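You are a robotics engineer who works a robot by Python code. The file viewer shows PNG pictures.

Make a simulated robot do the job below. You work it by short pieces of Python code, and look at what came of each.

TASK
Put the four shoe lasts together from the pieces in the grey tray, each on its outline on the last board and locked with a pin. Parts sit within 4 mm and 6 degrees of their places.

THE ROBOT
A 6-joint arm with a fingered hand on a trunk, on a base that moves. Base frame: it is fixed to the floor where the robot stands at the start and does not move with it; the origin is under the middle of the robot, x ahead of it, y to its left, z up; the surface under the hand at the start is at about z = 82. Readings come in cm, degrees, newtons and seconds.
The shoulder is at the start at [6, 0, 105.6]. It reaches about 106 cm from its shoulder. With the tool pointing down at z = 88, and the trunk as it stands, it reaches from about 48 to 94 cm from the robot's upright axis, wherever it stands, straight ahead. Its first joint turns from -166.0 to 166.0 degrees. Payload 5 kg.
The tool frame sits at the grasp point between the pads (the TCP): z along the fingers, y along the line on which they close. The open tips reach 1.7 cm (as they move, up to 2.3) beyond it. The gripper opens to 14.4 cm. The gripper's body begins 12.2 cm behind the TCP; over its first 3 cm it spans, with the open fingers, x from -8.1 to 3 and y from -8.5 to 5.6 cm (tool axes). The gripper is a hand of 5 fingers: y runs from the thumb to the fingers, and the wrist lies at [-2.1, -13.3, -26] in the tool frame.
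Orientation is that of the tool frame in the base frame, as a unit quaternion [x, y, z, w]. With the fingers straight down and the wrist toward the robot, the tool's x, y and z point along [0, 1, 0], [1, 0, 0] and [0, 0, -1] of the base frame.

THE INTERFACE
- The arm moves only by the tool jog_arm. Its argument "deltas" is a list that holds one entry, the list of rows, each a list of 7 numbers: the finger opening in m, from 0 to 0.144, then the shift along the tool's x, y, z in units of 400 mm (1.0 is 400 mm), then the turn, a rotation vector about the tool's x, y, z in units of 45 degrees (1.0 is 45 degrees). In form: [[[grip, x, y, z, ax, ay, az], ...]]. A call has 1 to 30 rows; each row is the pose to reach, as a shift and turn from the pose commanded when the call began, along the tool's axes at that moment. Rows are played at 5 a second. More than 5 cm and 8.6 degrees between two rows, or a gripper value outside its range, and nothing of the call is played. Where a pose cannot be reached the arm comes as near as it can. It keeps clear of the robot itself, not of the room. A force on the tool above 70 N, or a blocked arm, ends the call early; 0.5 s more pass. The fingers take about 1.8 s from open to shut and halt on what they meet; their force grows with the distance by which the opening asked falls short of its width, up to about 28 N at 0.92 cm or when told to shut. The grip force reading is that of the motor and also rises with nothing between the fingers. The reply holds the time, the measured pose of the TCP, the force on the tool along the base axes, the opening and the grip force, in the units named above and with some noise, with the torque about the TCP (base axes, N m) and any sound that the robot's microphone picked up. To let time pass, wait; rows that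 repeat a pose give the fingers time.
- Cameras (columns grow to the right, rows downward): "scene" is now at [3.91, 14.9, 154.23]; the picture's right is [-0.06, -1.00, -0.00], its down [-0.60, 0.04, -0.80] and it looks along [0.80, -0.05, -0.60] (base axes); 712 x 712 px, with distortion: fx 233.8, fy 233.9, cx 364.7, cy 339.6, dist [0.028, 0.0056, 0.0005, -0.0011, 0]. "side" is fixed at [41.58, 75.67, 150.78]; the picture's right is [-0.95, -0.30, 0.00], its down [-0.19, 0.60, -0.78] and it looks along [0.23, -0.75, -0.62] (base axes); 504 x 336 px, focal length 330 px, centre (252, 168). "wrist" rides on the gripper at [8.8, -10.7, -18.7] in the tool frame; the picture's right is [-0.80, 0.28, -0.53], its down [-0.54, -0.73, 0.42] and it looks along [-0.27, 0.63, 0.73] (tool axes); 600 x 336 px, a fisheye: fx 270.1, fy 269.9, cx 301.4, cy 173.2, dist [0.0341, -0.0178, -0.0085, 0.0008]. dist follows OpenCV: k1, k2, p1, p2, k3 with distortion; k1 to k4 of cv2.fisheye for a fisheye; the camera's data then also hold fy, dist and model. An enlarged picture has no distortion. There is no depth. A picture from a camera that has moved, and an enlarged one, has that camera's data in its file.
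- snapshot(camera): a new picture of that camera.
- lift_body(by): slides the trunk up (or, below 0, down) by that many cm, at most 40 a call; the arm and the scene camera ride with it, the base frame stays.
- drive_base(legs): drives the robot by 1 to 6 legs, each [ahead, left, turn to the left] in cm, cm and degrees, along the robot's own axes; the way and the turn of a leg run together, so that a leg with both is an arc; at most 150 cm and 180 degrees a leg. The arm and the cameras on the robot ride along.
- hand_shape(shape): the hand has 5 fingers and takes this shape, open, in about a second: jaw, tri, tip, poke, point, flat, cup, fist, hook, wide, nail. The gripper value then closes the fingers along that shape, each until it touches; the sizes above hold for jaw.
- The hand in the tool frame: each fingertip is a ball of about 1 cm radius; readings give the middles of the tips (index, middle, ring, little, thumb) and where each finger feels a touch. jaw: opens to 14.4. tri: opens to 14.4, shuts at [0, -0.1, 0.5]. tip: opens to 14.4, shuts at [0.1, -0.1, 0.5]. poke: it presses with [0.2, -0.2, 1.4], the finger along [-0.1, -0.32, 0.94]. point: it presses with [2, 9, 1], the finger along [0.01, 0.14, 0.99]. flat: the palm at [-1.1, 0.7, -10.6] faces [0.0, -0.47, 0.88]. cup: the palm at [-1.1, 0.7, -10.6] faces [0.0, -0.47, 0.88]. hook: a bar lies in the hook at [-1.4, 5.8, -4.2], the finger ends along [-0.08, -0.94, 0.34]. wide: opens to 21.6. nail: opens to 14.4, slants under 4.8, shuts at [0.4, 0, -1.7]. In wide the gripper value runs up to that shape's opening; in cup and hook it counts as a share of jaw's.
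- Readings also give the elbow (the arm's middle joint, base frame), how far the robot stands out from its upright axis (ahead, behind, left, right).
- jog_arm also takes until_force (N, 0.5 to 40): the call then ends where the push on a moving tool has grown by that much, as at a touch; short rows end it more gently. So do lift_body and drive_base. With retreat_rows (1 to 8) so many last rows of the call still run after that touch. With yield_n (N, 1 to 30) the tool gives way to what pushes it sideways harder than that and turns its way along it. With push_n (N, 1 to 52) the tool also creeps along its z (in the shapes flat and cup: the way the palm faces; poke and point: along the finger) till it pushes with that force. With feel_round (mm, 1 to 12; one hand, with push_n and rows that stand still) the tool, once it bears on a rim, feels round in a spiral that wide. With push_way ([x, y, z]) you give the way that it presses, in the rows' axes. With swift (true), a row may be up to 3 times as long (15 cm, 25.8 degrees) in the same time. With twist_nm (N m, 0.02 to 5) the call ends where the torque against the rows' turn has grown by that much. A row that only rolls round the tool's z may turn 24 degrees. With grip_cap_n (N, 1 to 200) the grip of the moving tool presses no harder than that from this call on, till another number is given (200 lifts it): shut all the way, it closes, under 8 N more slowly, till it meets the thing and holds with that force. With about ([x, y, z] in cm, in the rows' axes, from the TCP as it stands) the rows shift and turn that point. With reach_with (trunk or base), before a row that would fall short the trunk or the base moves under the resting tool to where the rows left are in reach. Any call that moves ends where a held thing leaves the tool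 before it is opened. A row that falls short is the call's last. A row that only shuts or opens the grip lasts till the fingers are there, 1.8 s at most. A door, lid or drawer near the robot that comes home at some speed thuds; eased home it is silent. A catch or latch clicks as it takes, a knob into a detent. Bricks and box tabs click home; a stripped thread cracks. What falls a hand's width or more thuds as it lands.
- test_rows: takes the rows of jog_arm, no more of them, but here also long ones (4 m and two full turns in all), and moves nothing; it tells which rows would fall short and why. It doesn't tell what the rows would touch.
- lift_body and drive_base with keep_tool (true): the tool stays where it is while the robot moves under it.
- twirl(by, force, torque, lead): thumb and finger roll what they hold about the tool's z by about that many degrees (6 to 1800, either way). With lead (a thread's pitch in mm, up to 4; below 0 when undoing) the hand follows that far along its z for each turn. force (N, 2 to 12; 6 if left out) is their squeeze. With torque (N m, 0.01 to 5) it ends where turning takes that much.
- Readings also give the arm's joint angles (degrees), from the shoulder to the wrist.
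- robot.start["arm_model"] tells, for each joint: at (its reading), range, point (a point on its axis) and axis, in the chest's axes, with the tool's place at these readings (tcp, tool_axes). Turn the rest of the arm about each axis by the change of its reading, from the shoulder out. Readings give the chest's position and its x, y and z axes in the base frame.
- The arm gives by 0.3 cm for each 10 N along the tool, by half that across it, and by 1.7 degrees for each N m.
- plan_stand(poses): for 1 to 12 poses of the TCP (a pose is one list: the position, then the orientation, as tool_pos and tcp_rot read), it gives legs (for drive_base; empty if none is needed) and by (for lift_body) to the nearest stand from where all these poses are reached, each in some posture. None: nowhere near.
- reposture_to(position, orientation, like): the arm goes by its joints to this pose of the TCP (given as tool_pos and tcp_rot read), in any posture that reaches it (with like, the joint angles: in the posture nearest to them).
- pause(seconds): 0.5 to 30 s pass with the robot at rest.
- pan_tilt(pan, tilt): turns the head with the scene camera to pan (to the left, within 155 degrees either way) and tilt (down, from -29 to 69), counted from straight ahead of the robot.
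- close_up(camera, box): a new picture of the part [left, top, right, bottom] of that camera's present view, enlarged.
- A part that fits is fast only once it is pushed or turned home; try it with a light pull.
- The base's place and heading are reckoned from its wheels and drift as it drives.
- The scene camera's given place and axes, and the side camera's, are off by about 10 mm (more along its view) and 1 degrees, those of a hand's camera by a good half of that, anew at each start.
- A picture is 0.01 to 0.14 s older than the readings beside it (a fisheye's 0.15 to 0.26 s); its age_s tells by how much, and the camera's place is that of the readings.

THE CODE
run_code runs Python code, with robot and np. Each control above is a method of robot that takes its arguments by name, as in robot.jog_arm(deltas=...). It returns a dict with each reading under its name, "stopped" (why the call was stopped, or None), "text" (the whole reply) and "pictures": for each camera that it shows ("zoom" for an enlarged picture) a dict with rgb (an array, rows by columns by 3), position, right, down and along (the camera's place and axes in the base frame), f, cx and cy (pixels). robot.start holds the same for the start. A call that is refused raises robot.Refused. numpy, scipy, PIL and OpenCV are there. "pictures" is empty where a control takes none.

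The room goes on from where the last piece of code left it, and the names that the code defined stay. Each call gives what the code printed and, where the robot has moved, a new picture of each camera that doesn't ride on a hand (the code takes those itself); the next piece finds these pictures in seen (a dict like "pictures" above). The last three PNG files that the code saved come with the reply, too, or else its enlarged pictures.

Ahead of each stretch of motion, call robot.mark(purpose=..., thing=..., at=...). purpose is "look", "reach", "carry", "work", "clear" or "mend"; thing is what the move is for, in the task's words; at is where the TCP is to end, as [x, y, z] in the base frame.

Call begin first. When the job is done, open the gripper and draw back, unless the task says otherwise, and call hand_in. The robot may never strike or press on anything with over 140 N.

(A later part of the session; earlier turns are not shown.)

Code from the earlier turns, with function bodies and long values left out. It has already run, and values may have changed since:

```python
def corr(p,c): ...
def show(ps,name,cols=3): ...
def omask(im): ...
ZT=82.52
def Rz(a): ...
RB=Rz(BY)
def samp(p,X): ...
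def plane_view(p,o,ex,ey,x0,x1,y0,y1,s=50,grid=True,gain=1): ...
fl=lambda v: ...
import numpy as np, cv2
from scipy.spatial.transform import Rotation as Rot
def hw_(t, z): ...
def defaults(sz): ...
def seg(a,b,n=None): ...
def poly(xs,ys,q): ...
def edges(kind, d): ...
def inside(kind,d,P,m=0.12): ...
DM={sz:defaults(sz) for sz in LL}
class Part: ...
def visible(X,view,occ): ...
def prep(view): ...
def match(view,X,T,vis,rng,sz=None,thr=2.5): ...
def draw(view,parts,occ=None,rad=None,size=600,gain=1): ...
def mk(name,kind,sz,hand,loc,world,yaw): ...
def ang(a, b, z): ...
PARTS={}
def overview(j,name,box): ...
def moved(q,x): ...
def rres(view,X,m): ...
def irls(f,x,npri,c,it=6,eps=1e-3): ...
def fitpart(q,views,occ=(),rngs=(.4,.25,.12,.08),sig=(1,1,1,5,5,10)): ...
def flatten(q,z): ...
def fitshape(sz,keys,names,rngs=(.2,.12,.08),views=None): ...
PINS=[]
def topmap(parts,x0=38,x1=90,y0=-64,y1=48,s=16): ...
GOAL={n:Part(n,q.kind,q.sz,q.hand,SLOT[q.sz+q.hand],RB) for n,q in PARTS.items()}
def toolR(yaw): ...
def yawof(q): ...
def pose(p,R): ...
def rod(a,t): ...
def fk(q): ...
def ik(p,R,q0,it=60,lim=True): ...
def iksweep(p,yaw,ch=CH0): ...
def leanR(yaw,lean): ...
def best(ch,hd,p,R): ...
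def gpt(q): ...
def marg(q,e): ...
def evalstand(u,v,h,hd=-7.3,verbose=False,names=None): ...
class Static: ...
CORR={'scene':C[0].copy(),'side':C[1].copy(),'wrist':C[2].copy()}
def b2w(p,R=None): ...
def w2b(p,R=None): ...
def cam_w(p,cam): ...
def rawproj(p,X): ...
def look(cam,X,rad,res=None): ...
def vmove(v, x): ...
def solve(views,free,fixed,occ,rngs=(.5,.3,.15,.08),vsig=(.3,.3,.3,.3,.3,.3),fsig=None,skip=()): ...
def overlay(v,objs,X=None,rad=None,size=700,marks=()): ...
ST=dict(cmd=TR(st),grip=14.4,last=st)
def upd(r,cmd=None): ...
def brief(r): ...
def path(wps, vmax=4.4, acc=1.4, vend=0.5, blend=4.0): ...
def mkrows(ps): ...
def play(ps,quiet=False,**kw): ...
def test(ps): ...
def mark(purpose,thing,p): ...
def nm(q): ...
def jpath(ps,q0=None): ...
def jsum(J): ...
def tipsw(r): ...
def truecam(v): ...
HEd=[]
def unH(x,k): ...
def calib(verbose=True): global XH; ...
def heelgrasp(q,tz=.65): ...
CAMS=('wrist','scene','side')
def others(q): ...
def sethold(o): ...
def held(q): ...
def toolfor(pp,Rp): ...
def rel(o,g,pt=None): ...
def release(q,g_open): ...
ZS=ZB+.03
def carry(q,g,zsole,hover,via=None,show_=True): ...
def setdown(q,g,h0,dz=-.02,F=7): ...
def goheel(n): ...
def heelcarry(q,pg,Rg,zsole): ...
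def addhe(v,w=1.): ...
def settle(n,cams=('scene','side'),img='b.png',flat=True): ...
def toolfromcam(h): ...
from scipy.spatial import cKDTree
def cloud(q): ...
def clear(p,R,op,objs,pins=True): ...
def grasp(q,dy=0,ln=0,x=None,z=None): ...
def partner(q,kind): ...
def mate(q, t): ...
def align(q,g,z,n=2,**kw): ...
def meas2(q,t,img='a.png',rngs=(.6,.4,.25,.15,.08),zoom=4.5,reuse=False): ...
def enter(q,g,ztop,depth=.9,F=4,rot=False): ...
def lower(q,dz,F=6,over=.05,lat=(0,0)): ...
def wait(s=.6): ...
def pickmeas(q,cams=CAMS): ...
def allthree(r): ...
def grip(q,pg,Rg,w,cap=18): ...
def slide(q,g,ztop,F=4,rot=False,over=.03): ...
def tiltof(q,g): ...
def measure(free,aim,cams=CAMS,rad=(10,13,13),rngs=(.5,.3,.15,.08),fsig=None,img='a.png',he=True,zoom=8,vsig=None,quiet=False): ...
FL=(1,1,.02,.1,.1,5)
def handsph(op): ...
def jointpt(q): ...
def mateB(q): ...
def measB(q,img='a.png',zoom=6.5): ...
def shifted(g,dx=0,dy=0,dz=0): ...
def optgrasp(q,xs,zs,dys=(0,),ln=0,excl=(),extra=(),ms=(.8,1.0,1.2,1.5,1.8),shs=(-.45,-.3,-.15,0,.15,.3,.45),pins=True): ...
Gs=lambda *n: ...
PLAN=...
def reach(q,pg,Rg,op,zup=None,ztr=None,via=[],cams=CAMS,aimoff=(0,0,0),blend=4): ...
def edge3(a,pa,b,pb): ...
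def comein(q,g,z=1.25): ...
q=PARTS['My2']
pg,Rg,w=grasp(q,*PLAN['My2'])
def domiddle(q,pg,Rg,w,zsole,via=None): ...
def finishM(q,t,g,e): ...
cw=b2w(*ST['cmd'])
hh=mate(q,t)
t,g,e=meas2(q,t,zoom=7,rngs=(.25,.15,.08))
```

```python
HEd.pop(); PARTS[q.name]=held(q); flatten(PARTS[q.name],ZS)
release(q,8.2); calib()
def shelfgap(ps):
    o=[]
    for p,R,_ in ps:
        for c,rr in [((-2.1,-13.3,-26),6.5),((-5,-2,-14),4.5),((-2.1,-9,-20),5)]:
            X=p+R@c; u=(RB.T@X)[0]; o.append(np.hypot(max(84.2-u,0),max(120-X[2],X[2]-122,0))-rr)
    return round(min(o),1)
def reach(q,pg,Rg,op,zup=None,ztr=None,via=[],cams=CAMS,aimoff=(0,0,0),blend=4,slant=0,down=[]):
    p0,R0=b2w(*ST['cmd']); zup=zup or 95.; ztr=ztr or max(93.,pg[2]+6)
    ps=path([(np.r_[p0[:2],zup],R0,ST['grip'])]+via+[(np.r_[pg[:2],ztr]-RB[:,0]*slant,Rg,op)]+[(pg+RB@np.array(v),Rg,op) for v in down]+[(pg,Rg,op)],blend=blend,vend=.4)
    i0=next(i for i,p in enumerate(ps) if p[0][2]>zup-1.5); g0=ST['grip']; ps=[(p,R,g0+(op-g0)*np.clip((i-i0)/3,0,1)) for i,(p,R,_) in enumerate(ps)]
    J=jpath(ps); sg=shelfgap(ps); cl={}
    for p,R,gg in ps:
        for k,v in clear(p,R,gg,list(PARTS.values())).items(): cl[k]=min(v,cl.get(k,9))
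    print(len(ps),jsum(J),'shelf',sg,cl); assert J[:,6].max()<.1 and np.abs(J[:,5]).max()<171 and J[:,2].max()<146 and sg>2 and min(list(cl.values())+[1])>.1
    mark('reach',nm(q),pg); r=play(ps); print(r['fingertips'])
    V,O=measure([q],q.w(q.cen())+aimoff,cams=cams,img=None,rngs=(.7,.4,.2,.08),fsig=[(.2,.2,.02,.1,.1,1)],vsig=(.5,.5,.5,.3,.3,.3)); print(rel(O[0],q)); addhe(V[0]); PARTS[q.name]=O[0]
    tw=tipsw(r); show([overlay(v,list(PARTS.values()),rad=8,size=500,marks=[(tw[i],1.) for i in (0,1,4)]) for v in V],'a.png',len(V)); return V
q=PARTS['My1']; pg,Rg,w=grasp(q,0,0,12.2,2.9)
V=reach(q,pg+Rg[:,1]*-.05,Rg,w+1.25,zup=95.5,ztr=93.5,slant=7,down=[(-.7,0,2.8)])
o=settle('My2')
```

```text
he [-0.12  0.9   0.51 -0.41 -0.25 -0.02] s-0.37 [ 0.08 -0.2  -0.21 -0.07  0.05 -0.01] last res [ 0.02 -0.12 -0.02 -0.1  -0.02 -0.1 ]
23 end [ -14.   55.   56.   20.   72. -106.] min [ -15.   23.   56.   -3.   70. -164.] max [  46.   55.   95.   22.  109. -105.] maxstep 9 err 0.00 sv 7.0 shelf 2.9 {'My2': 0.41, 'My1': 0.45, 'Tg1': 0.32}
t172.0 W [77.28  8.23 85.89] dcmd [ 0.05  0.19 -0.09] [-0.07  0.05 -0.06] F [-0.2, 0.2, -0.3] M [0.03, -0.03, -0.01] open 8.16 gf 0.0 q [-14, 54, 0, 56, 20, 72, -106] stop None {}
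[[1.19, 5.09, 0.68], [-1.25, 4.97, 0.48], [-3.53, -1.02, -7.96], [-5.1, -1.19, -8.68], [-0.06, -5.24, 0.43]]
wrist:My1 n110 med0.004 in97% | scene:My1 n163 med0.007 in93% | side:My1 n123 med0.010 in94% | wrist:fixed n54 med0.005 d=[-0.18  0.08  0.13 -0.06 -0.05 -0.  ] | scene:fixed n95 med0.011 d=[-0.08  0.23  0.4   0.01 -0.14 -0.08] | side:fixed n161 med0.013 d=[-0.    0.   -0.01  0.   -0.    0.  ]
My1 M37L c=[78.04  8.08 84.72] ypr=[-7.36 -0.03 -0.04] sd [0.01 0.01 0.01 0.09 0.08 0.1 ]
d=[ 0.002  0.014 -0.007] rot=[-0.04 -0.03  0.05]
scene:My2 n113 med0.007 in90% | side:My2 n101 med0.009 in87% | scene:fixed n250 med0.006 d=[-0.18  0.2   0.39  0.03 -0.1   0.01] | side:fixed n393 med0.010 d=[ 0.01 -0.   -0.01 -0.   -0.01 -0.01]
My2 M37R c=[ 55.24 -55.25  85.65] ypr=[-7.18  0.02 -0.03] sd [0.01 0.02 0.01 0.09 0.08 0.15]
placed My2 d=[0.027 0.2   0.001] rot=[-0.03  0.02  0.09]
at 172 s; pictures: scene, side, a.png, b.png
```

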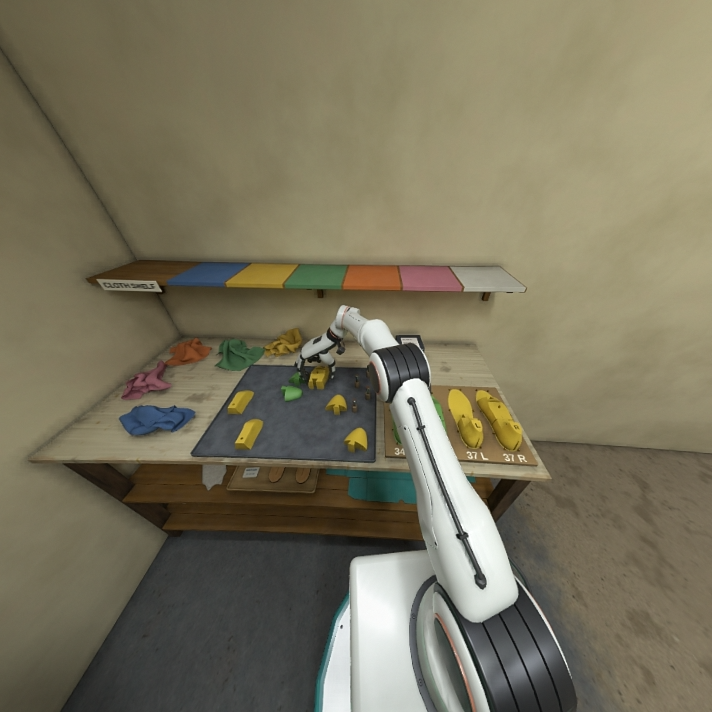

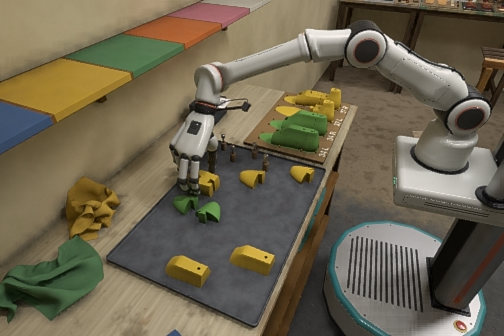

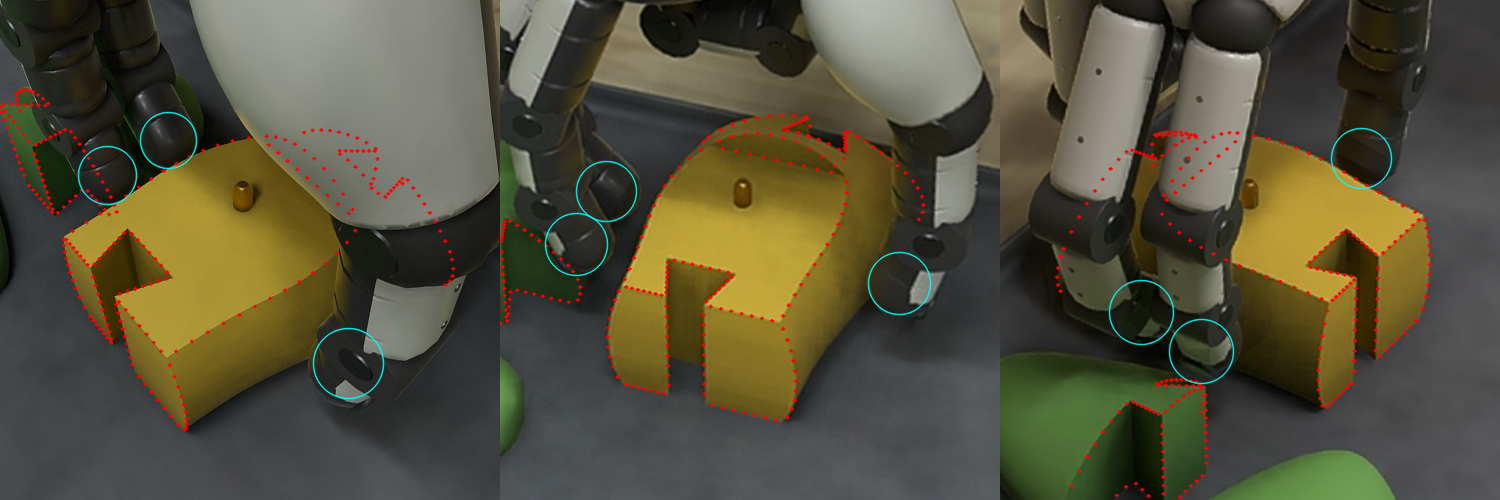

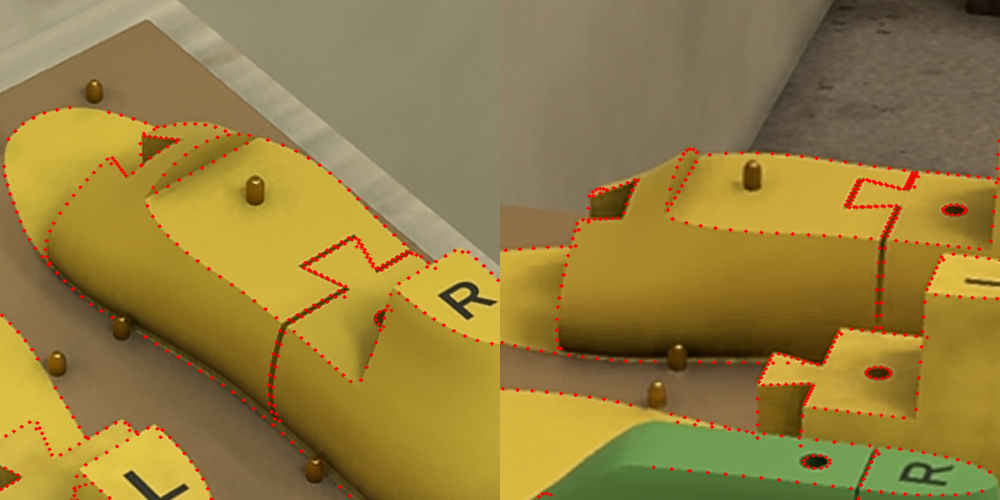

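```python
def carry(q,g,zsole,hover,via=None,slant=0,blend=3.5):
    h=held(q); zs=h.w([0,0,DM[q.sz]['hs'] if q.kind=='B' else 0])[2]; p0,R0=b2w(*ST['cmd']); zt=p0[2]+zsole-zs
    ph,Rh=toolfor(g.p+[0,0,hover],g.R)
    up=[(p0+RB@[-.5,0,3],R0,0),(np.r_[p0[:2],zt]-RB[:,0]*slant,R0,0)] if slant else [(np.r_[p0[:2],zt],R0,0)]
    wp=up+(via(p0,R0,ph,Rh,zt) if via else [])+[(np.r_[ph[:2],max(zt,ph[2]+1.5)],Rh,0),(ph,Rh,0)]
    ps=path(wp,blend=blend); J=jpath(ps); sg=shelfgap(ps)
    # clearance of the held piece along the way
    P=np.vstack([cloud(o)[::3] for o in others(q)]+[np.array([[c[0],c[1],z] for z in (85,86,87,88,88.5)]) for c in PINS if c is not None]); tr=cKDTree(P); L=(cloud(h)[::7]-h.p)@h.R; cl=[]
    for p,R,_ in ps: cl.append(tr.query(p+R@ST['hold'][0]+L@(R@ST['hold'][1]).T,distance_upper_bound=5)[0].min())
    print(len(ps),jsum(J),'shelf',sg,'clear',np.round(np.minimum(cl,5),1).tolist()); assert J[:,6].max()<.1 and np.abs(J[:,5]).max()<171 and J[:,2].max()<146 and sg>2 and min(cl)>.3
    mark('carry',nm(q),ph-[0,0,hover]); return play(ps)
def domiddle(q,pg,Rg,w,zsole,slant=0):
    calib(False)
    r=grip(q,pg,Rg,w+.7,cap=20); assert allthree(r)
    pickmeas(q)
    t=partner(q,'H'); g=mate(q,t); d=DM[q.sz]
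    r=carry(q,g,zsole,d['hs']+.7,slant=slant); wait(); t,g,e=meas2(q,t,img=None)
    r=align(q,g,d['hs']+.27,n=3); wait(); t,g,e=meas2(q,t)
    return t,g,e
def finishM(q,t,g,e):
    d=DM[q.sz]
    r=slide(q,g,d['hs'],rot=tiltof(q,g)>.6,over=.15); wait(.5); return meas2(q,t,zoom=7)
t,g,e=domiddle(q,pg-[0,0,.3],Rg,w,92.3,slant=9)
if np.abs(e[:2]).max()<.16 and e[2]>DM[q.sz]['hs']+.05: t,g,e=finishM(q,t,g,e)
```

```text
t173.9 W [77.34  8.07 85.68] dcmd [ 0.11 -0.03  0.  ] [-0.15  0.03  0.02] F [-1.0, -0.4, 0.6] M [-0.09, 0.04, -0.03] open 6.22 gf 19.9 q [-14, 55, 0, 56, 20, 72, -106] stop None {'touch': [[1.24, 3.28, 0.72], [-1.39, 3.47, 0.71], None, None, [-0.12, -3.38, 0.59]]}
[[1.17, 3.98, 0.51], [-1.28, 4.13, 0.53], [-3.53, -1.01, -8.48], [-5.08, -0.96, -9.43], [0.02, -4.12, 0.42]]
wrist:My1 n112 med0.003 in97% | scene:My1 n164 med0.008 in89% | side:My1 n124 med0.009 in93% | wrist:fixed n58 med0.007 d=[ 0.02 -0.    0.06 -0.05 -0.15 -0.01] | scene:fixed n100 med0.013 d=[ 0.    0.2   0.31 -0.03 -0.13 -0.09] | side:fixed n158 med0.012 d=[-0.    0.   -0.01  0.   -0.    0.  ]
My1 M37L c=[78.05  7.98 84.72] ypr=[-7.16 -0.07 -0.11] sd [0.01 0.01 0.02 0.17 0.12 0.1 ]
moved by grip d=[ 0.022 -0.084 -0.007] rot=[-0.11 -0.07  0.25]
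20 end [  37.   31.   87.    1.  100. -161.] min [ -16.   21.   56.   -0.   70. -161.] max [  37.   54.   97.   22.  103. -105.] maxstep 8 err 0.01 sv 7.1 shelf 2.8 clear [2.1, 2.6, 4.0, 5.0, 5.0, 5.0, 4.6, 3.8, 3.8, 3.8, 2.3, 1.8, 1.8, 1.8, 1.8, 2.1, 3.8, 2.8, 1.2, 0.7]
t179.0 W [ 56.03 -43.96  91.85] dcmd [0.23 0.04 0.19] [-0.15  0.08  0.17] F [0.1, -0.3, -2.9] M [0.01, 0.04, -0.03] open 6.07 gf 20.2 q [37, 31, 0, 87, 1, 100, -160] stop None {'touch': [[1.22, 3.22, 0.71], [-1.25, 3.48, 0.73], None, None, [0.01, -3.41, 0.64]]}
wrist:My1 n113 med0.009 in99% | wrist:HyL n97 med0.011 in97% | scene:My1 n146 med0.008 in91% | scene:HyL n84 med0.009 in85% | side:My1 n113 med0.012 in80% | side:HyL n83 med0.013 in89% | wrist:fixed n212 med0.007 d=[ 0.03 -0.05  0.03  0.12  0.   -0.02] | scene:fixed n378 med0.011 d=[-0.17  0.18  0.32 -0.07 -0.06  0.03] | side:fixed n400 med0.010 d=[ 0.01 -0.   -0.01 -0.   -0.01 -0.01]
My1 M37L c=[ 56.68 -44.07  90.8 ] ypr=[-7.2   1.07  0.36] sd [0.01 0.01 0.01 0.16 0.1  0.09]
HyL H37L c=[ 48.47 -43.11  86.95] ypr=[-7.06  0.03 -0.05] sd [0.01 0.01 0.01 0.08 0.07 0.12]
JOINT d=[0.025 0.081 5.234] rot=[0.36 1.07 0.1 ]  partner d=[-0.037  0.042 -0.003] rot=[-0.05  0.03  0.2 ]
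t180.5 W [ 55.66 -44.15  91.15] dcmd [-0.04 -0.1   0.02] [0.07 0.43 0.15] F [-0.5, -0.1, -1.7] M [-0.02, 0.0, -0.01] open 6.07 gf 19.9 q [37, 30, 0, 89, 2, 98, -160] stop None {'touch': [[1.21, 3.28, 0.75], [-1.18, 3.45, 0.76], None, None, [-0.01, -3.45, 0.62]]}
wrist:My1 n112 med0.007 in98% | wrist:HyL n94 med0.011 in93% | scene:My1 n141 med0.006 in91% | scene:HyL n75 med0.009 in83% | side:My1 n111 med0.018 in77% | side:HyL n74 med0.011 in82% | wrist:fixed n206 med0.011 d=[ 0.   -0.1   0.13 -0.01  0.05  0.18] | scene:fixed n372 med0.010 d=[-0.16  0.17  0.29 -0.11 -0.07  0.07] | side:fixed n402 med0.010 d=[ 0.01 -0.   -0.01 -0.   -0.01 -0.01]
My1 M37L c=[ 56.49 -44.15  90.18] ypr=[-7.1   0.17  0.02] sd [0.01 0.01 0.01 0.16 0.1  0.09]
HyL H37L c=[ 48.44 -43.1   86.95] ypr=[-6.99  0.05 -0.08] sd [0.01 0.01 0.01 0.08 0.08 0.13]
JOINT d=[-0.088 -0.048  4.546] rot=[0.02 0.17 0.18]  partner d=[-0.07   0.045 -0.001] rot=[-0.08  0.05  0.27]
t185.7 W [ 56.04 -44.16  86.69] dcmd [0. 0. 0.] [0. 0. 0.] F [-0.7, 0.1, -0.5] M [0.07, -0.06, -0.02] open 5.98 gf 19.8 q [37, 34, 0, 90, 5, 93, -161] stop stopped in row 20: the force on the tool changed by as much as was asked; the commanded pose now lies on the row's line, as far along as the tool got {'touch': [[1.23, 3.16, 0.71], [-1.29, 3.58, 0.82], None, None, [-0.12, -3.35, 0.54]]}
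wrist:My1 n71 med0.008 in89% | wrist:HyL n98 med0.007 in95% | scene:My1 n101 med0.015 in83% | scene:HyL n78 med0.012 in90% | side:My1 n71 med0.010 in90% | side:HyL n90 med0.012 in87% | wrist:fixed n125 med0.006 d=[-0.03 -0.04  0.03  0.24  0.05  0.05] | scene:fixed n351 med0.011 d=[-0.18  0.17  0.32 -0.11 -0.07  0.03] | side:fixed n420 med0.009 d=[ 0.01 -0.   -0.01 -0.   -0.   -0.01]
My1 M37L c=[ 56.77 -44.17  85.66] ypr=[-6.66  0.34 -0.55] sd [0.01 0.01 0.01 0.17 0.12 0.1 ]
HyL H37L c=[ 48.54 -43.16  86.95] ypr=[-7.5   0.05 -0.11] sd [0.01 0.01 0.01 0.08 0.07 0.12]
JOINT d=[ 0.067 -0.01   0.034] rot=[-0.55  0.34  0.63]  partner d=[ 0.048 -0.037 -0.006] rot=[-0.11  0.05 -0.23]
at 186 s; pictures: scene, side, a.png
```

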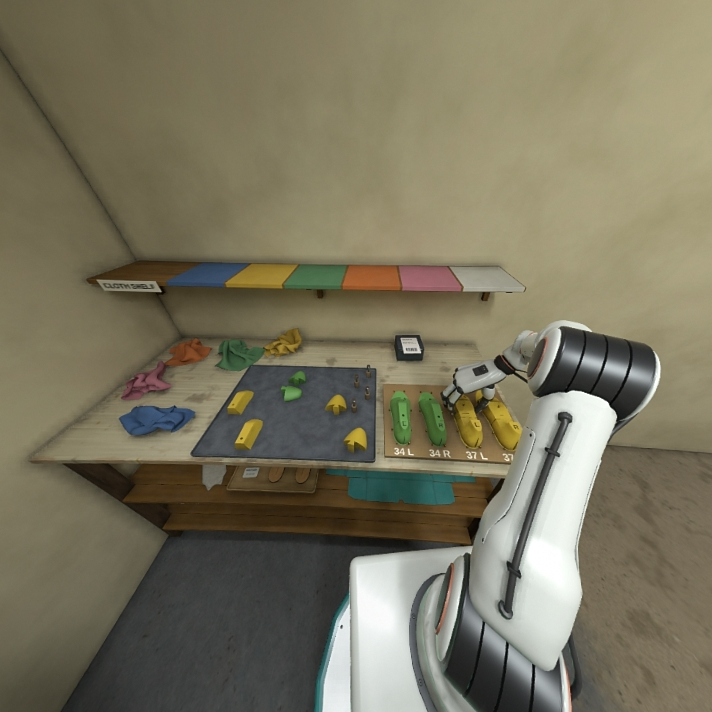

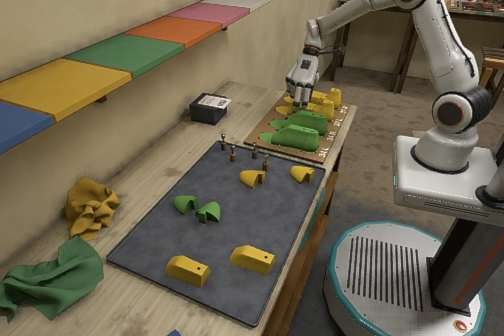

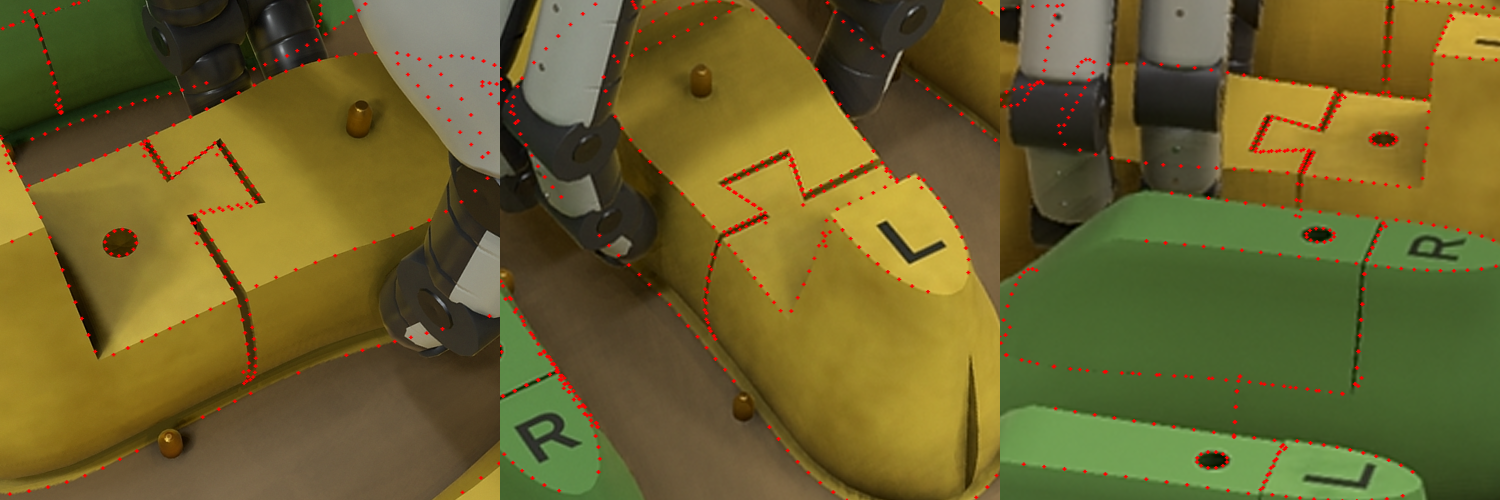

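```python
cw=b2w(*ST['cmd']); mark('work',nm(q),cw[0]-RB[:,0]*.1)
r=play([(cw[0]-RB[:,0]*.06,cw[1],0),(cw[0]-RB[:,0]*.12,cw[1],0)],quiet=True)
PARTS[q.name]=held(q); flatten(PARTS[q.name],ZS)
release(q,7.9); calib()
q=PARTS['Ty2']; pg,Rg,w=grasp(q,*PLAN['Ty2']); print(w)
V=reach(q,pg+[0,0,.1],Rg,w+1.9,zup=95.5,ztr=93.5)
V2,O2=measure([PARTS['My1'],PARTS['HyL']],PARTS['My1'].w([9,0,3]),cams=('scene','side'),fsig=[FL,FL],img='b.png',zoom=10,rngs=(.3,.15,.08))
for o in O2: PARTS[o.name]=o; print(o.name,rel(o,GOAL[o.name]))
```

```text
he [-0.14  0.91  0.54 -0.43 -0.25 -0.  ] s-0.36 [ 0.02 -0.2  -0.12 -0.02  0.04  0.07] last res [ 0.03  0.02 -0.01 -0.22 -0.04 -0.04]
6.899454537715919
16 end [  -6.    5.  137.   58.   36. -119.] min [  -6.   -5.   88.    1.   36. -161.] max [  37.   34.  137.   58.  101. -103.] maxstep 8 err 0.01 sv 6.9 shelf 15.0 {'My1': 0.61, 'Ty2': 0.66}
t192.7 W [49.03 -6.27 84.36] dcmd [-0.02 -0.08 -0.22] [-0.24  0.1   0.14] F [0.5, 1.0, -0.2] M [-0.02, -0.03, 0.01] open 8.71 gf 0.0 q [-6, 5, 0, 137, 58, 36, -119] stop None {}
[[1.28, 5.36, 0.47], [-1.18, 5.46, 0.59], [-3.48, -0.98, -7.9], [-5.22, -1.23, -8.84], [-0.02, -5.54, 0.46]]
wrist:Ty2 n87 med0.008 in94% | scene:Ty2 n87 med0.008 in90% | side:Ty2 n84 med0.008 in90% | wrist:fixed n31 med0.014 d=[-0.03  0.1  -0.09 -0.22  0.02 -0.43] | scene:fixed n63 med0.011 d=[ 0.02  0.22  0.1   0.23 -0.28 -0.01] | side:fixed n88 med0.009 d=[ 0.01  0.   -0.   -0.   -0.   -0.  ]
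Ty2 T37R c=[49.4  -6.39 84.14] ypr=[-2.451e+01  0.000e+00  1.000e-02] sd [0.01 0.02 0.02 0.09 0.09 0.16]
d=[-0.005 -0.03   0.007] rot=[ 0.01  0.   -0.39]
scene:My1 n12 med0.007 in100% | scene:HyL n44 med0.010 in98% | side:My1 n78 med0.015 in87% | side:HyL n12 med0.007 in92% | scene:fixed n187 med0.012 d=[-0.09  0.16  0.16 -0.11  0.    0.18] | side:fixed n161 med0.009 d=[ 0.01  0.   -0.   -0.   -0.   -0.  ]
My1 M37L c=[ 56.65 -44.11  85.66] ypr=[-6.73  0.01 -0.03] sd [0.02 0.04 0.02 0.09 0.09 0.37]
HyL H37L c=[ 48.5  -43.12  86.95] ypr=[-6.98  0.06 -0.12] sd [0.03 0.02 0.02 0.1  0.1  0.4 ]
My1 d=[0.009 0.066 0.008] rot=[-0.03  0.01  0.53]
HyL d=[ 0.001  0.018 -0.005] rot=[-0.12  0.06  0.28]
at 193 s; pictures: scene, side, a.png, b.png
```

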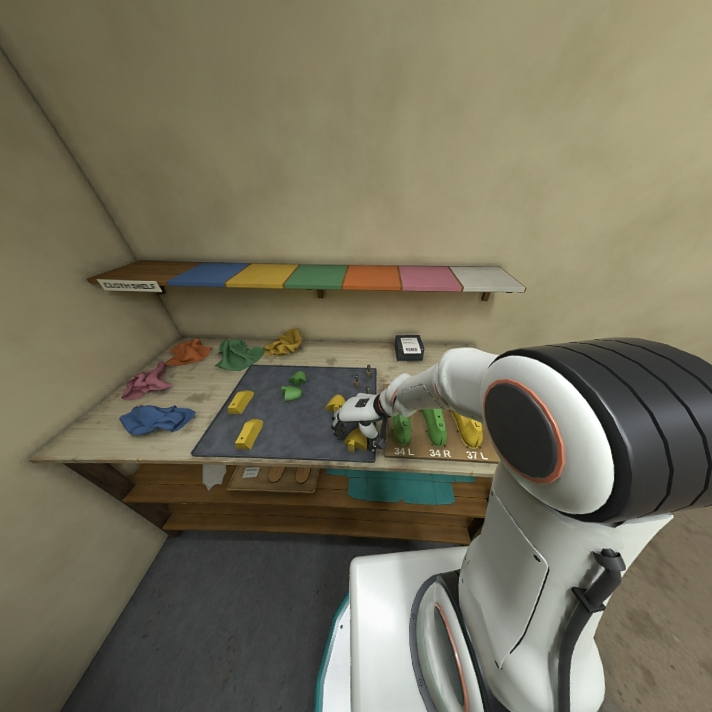

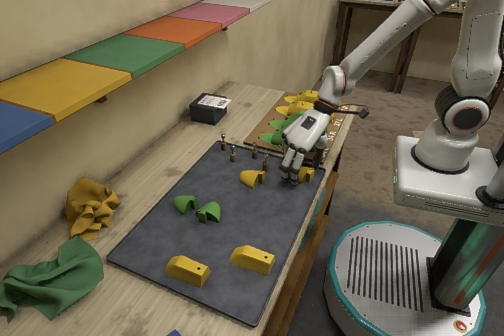

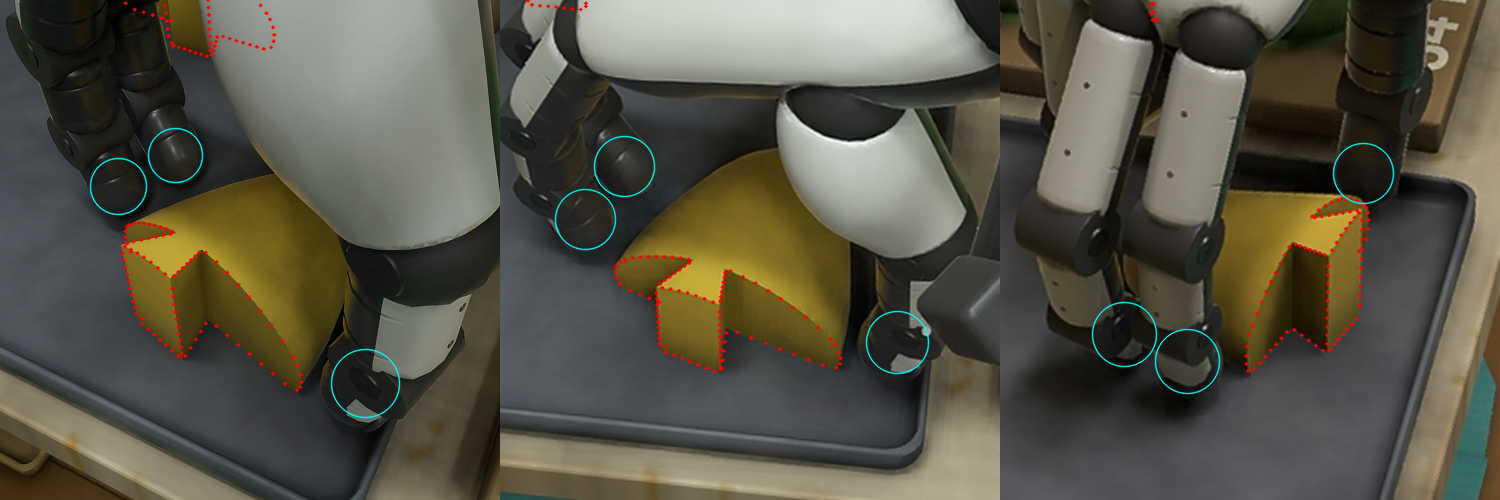

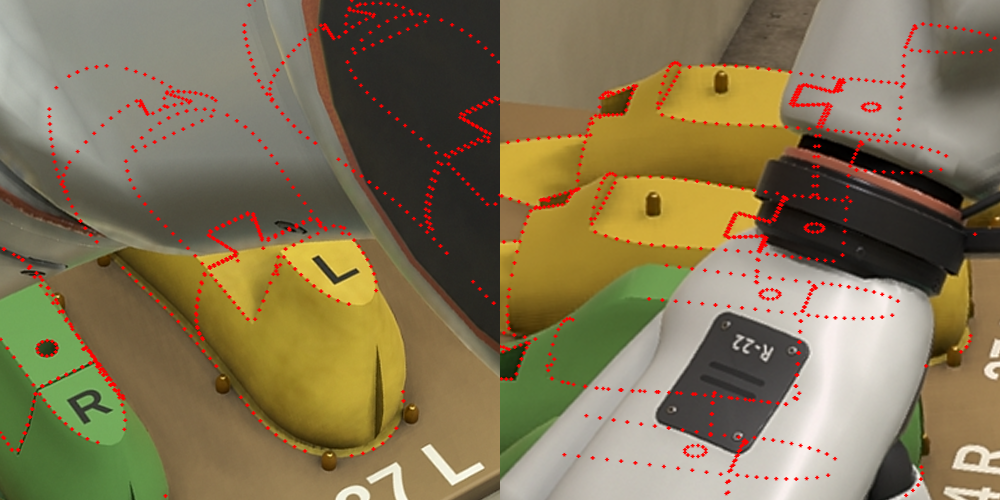

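```python
pc,Rc=b2w(*ST['cmd'])
r=grip(q,pc+q.R[:,0]*.15,Rg,w+.9,cap=12)
V,O=measure([q],q.w(q.cen()),rngs=(.6,.4,.25,.15,.08)); print('moved by grip',rel(O[0],q)); sethold(O[0])
```

```text
t195.1 W [49.08 -6.14 84.53] dcmd [-0.11  0.11 -0.05] [-0.24  0.1   0.14] F [0.0, 0.4, 1.2] M [-0.02, 0.05, -0.01] open 6.21 gf 12.1 q [-6, 5, 0, 137, 57, 36, -119] stop None {'touch': [[1.28, 3.57, 0.95], [-1.04, 3.11, 0.77], None, None, [0.27, -3.54, 0.84]]}
[[1.37, 4.19, 0.49], [-1.19, 3.8, 0.5], [-3.48, -1.01, -8.47], [-5.08, -1.09, -9.4], [0.01, -4.26, 0.39]]
wrist:Ty2 n86 med0.007 in94% | scene:Ty2 n85 med0.006 in89% | side:Ty2 n83 med0.009 in95% | wrist:fixed n15 med0.011 d=[ 0.02  0.   -0.06 -0.13 -0.05 -0.41] | scene:fixed n76 med0.010 d=[-0.07  0.22  0.26  0.03 -0.13 -0.06] | side:fixed n91 med0.008 d=[ 0. -0. -0.  0.  0. -0.]
Ty2 T37R c=[49.33 -6.32 84.16] ypr=[-2.618e+01 -2.000e-02 -4.000e-02] sd [0.02 0.03 0.03 0.24 0.19 0.18]
moved by grip d=[-0.092  0.011  0.033] rot=[-0.04 -0.02 -2.06]
at 195 s; pictures: scene, side, a.png
```

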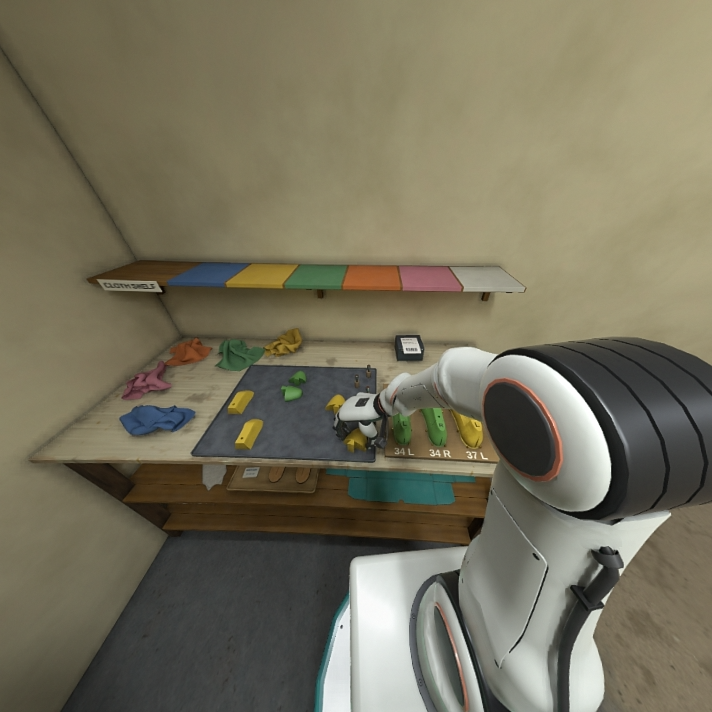

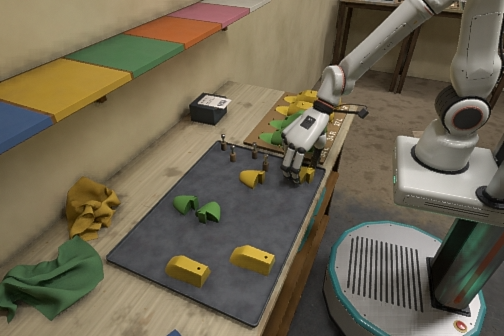

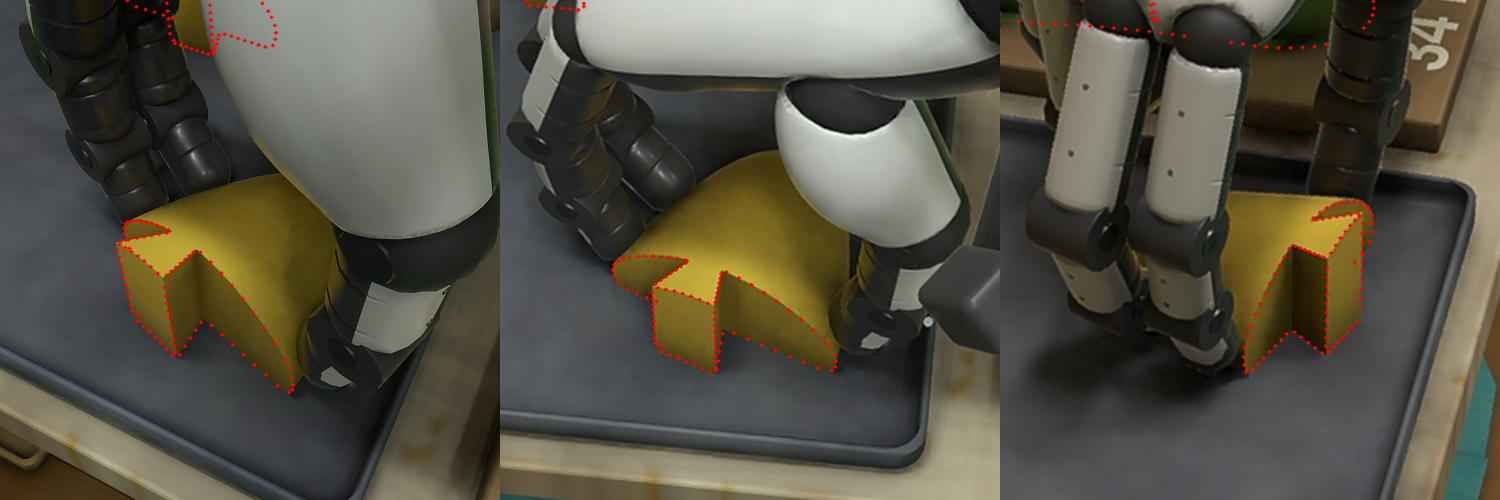

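```python
def toetop(q): d=DM[q.sz]; return d['fh']+d['fr']
t=partner(q,'M'); g=mate(q,t); zt=toetop(q)
r=carry(q,g,92.2,zt+.8); wait(); t,g,e=meas2(q,t,zoom=6,rngs=(.8,.6,.4,.25,.15,.08))
```

```text
18 end [  42.   52.   54.   -6.  114. -160.] min [  -5.   -6.   53.   -7.   37. -160.] max [  42.   52.  137.   55.  117. -104.] maxstep 11 err 0.01 sv 6.5 shelf 8.3 clear [5.0, 5.0, 5.0, 5.0, 4.6, 1.7, 1.7, 1.7, 1.7, 1.7, 1.9, 3.6, 3.6, 3.9, 3.8, 2.5, 1.2, 0.8]
t196.3 W [48.96 -6.09 88.33] dcmd [0. 0. 0.] [0. 0. 0.] F [-0.4, -0.3, 0.8] M [-0.02, 0.03, -0.02] open 3.41 gf 0.0 q [-6, -1, 0, 136, 48, 40, -110] stop stopped in row 4: the held thing left the tool; the commanded pose is now the measured one {}
wrist:Ty2 n24 med0.021 in71% | scene:Ty2 n22 med0.015 in77% | side:Ty2 n21 med0.032 in48% | wrist:fixed n1 med9.000 d=[ 0.41  0.56  0.26 -0.02 -0.   -0.06] | scene:fixed n44 med0.010 d=[ 0.19  0.2   0.04 -0.01  0.06  0.18] | side:fixed n35 med0.017 d=[-0.03 -0.    0.   -0.   -0.   -0.  ]
Ty2 T37R c=[48.95 -5.9  87.09] ypr=[-23.49  12.92  -0.75] sd [0.04 0.07 0.06 0.51 0.51 0.71]
My2 M37R c=[ 55.24 -55.25  85.65] ypr=[-7.18  0.02 -0.03] sd [0.3  0.3  0.02 0.1  0.1  2.  ]
JOINT d=[-20.155  48.357   2.726] rot=[  1.04  12.94 -15.66]  partner d=[ 0.025  0.205 -0.   ] rot=[-0.03  0.02  0.09]
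at 197 s; pictures: scene, side, a.png
```

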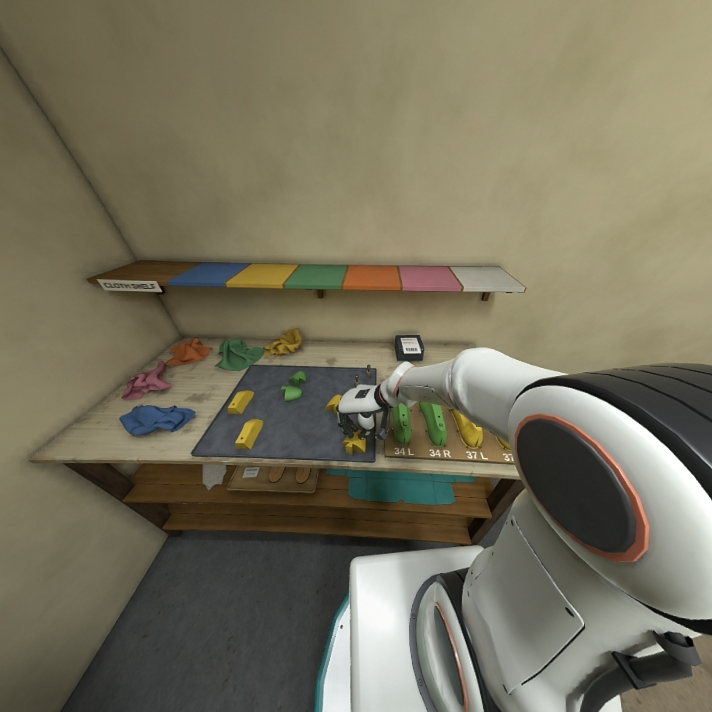

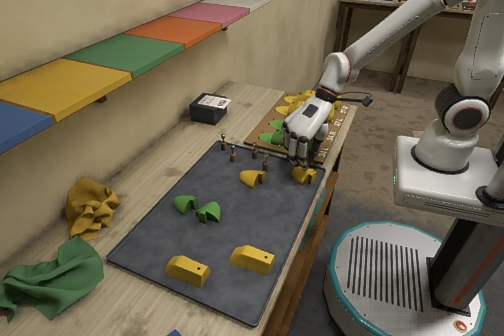

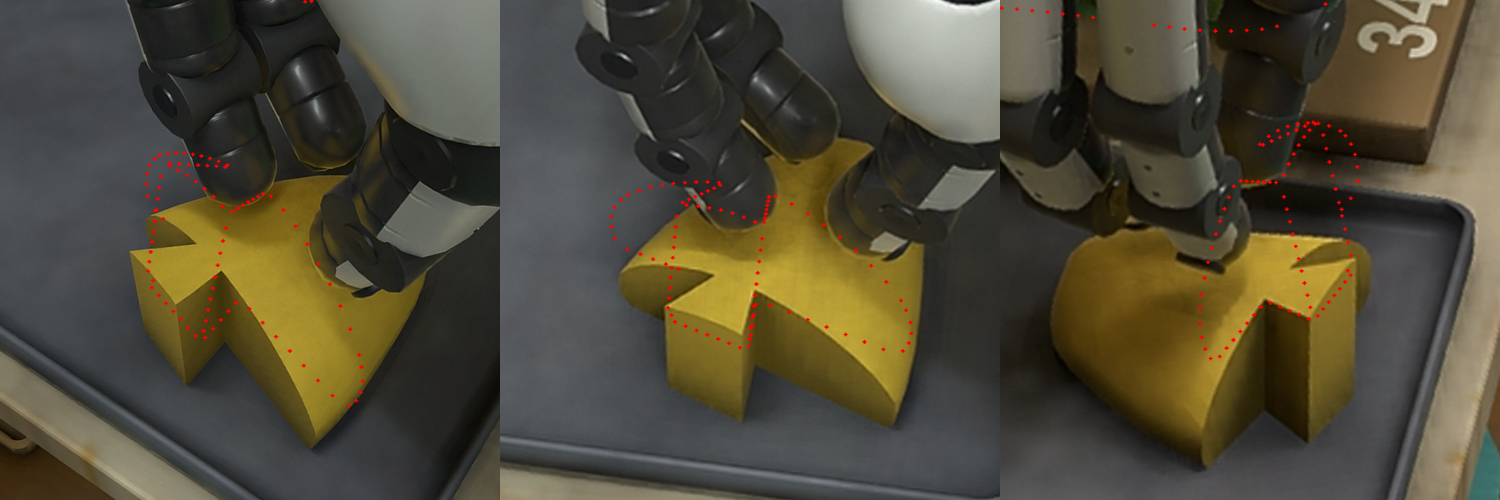

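```python
HEd.pop()
o=PARTS['Ty2'].copy(); o.R=Rz(-26.2); o.p=np.array([49.33,-6.32,0])-o.R@o.cen(); o.p[2]=ZT
V,O=measure([o],o.w(o.cen()),rngs=(1.,.7,.4,.25,.15,.08),fsig=[(1,1,.02,.1,.1,8)]); q=PARTS['Ty2']=O[0]
def truetool(V):
    # tool pose from the registered wrist camera
    p,R=truecam(V[0]); c=corr(V[0]['raw'],CORR['wrist']); Rc=np.c_[c['right'],c['down'],c['along']]
    Rct=np.c_[[-0.80,0.28,-0.53],[-0.54,-0.73,0.42],[-0.27,0.63,0.73]]
    return p,R
print(ST['last']['fingertips'],ST['last']['opening'])
```

```text
wrist:Ty2 n24 med0.042 in38% | scene:Ty2 n91 med0.005 in89% | side:Ty2 n85 med0.006 in91% | wrist:fixed n1 med9.000 d=[-0.68  0.41 -0.73 -0.02 -0.08  0.01] | scene:fixed n54 med0.010 d=[-0.01  0.22  0.16  0.12 -0.22 -0.04] | side:fixed n87 med0.008 d=[ 0.01  0.   -0.01 -0.   -0.   -0.  ]
Ty2 T37R c=[48.62 -5.88 84.14] ypr=[-2.754e+01  2.000e-02 -1.000e-02] sd [0.02 0.03 0.02 0.09 0.09 0.2 ]
[[1.12, 1.6, 0.61], [-1.2, 1.43, 0.57], [-3.47, -1.06, -7.75], [-5.21, -1.11, -8.85], [0.09, -1.92, 0.4]] 1.34
at 197 s; pictures: a.png
```

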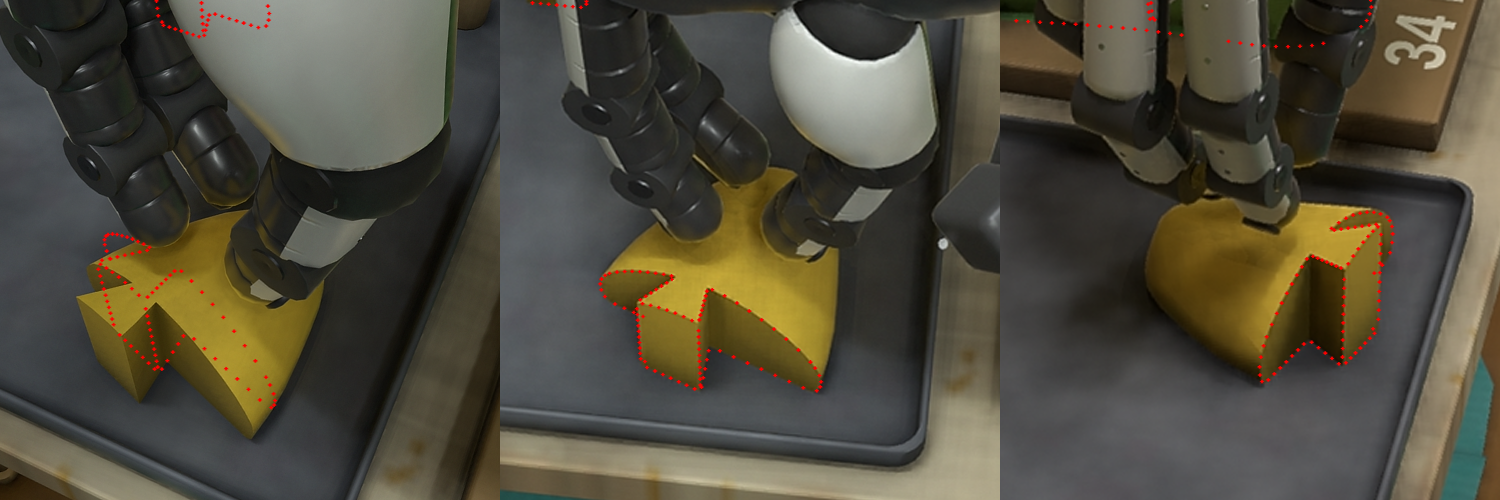

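```python
pg,Rg,w=grasp(q,-6,0,19.8,1.05); print(pg,w)
p0,R0=b2w(*ST['cmd']); mark('mend',nm(q),pg)
op=w+1.6
ps=[(p0+[0,0,.2],R0,4.5),(p0+(pg-p0)*[.5,.5,0]+[0,0,.3],Rot.from_matrix([R0,Rg]).mean().as_matrix(),op),(np.r_[pg[:2],p0[2]+.2],Rg,op),(np.r_[pg[:2],p0[2]-.1],Rg,op),(np.r_[pg[:2],p0[2]-.5],Rg,op)]
r=play(ps); print(r['fingertips'])
def touchdown(pg,Rg,op,F=3):
    p0=b2w(ST['cmd'][0]); h=p0[2]-pg[2]; zs=[z for z in (3.,2.5,2.,1.5,1.,.6,.35,.2,.1,0,-.1) if z<h-.05]
    return play([(pg+[0,0,z],Rg,op) for z in zs],until_force=F)
if r['opening']<op-.6: r=wait(.5); print(r['opening'])
r=touchdown(pg,Rg,op); print(r['fingertips'])
V,O=measure([q],q.w(q.cen()),img=None,rngs=(.4,.25,.15,.08),fsig=[(.2,.2,.02,.1,.1,1)])
tw=tipsw(r); print(((tw-q.p)@q.R).round(2)[[0,1,4]]); show([overlay(v,[],rad=7,size=500,marks=[(tw[i],1.) for i in (0,1,4)]) for v in V],'a.png')
```

```text
[48.17586743 -5.64444663 84.1367606 ] 7.217745112297771
t198.8 W [47.96 -5.75 87.82] dcmd [-0.21 -0.1  -0.01] [ 0.17 -0.16  0.14] F [0.0, 0.1, 0.3] M [0.01, 0.01, 0.05] open 8.73 gf 0.0 q [-6, -2, 0, 138, 51, 38, -110] stop None {}
[[1.3, 5.4, 0.65], [-1.17, 5.36, 0.62], [-3.47, -1.06, -7.75], [-5.21, -1.11, -8.85], [0.02, -5.49, 0.38]]
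t201.7 W [48.16 -5.86 84.15] dcmd [0. 0. 0.] [0. 0. 0.] F [-0.1, -0.9, 1.4] M [0.0, 0.01, 0.02] open 8.84 gf 0.1 q [-6, 4, 0, 139, 61, 34, -120] stop stopped in row 11: the force on the tool changed by as much as was asked; the commanded pose now lies on the row's line, as far along as the tool got {'touch': [None, [-1.8, 5.3, 1.66], None, None, [0.51, -6.17, 1.7]]}
[[1.26, 5.41, 0.48], [-1.18, 5.33, 0.5], [-3.47, -1.06, -7.75], [-5.21, -1.11, -8.85], [-0.06, -5.59, 0.35]]
wrist:Ty2 n84 med0.004 in93% | scene:Ty2 n88 med0.006 in93% | side:Ty2 n83 med0.009 in93% | wrist:fixed n31 med0.002 d=[ 0.05 -0.08 -0.02 -0.03 -0.11 -0.09] | scene:fixed n65 med0.011 d=[-0.05  0.22  0.23  0.07 -0.15 -0.06] | side:fixed n55 med0.008 d=[ 0.01  0.   -0.01  0.    0.   -0.  ]
Ty2 T37R c=[48.61 -5.88 84.15] ypr=[-2.755e+01  2.000e-02 -0.000e+00] sd [0.02 0.02 0.02 0.09 0.09 0.16]
[[19.19  5.82  1.14]
 [21.61  5.49  1.13]
 [19.38 -5.26  1.25]]
at 202 s; pictures: scene, side, a.png
```

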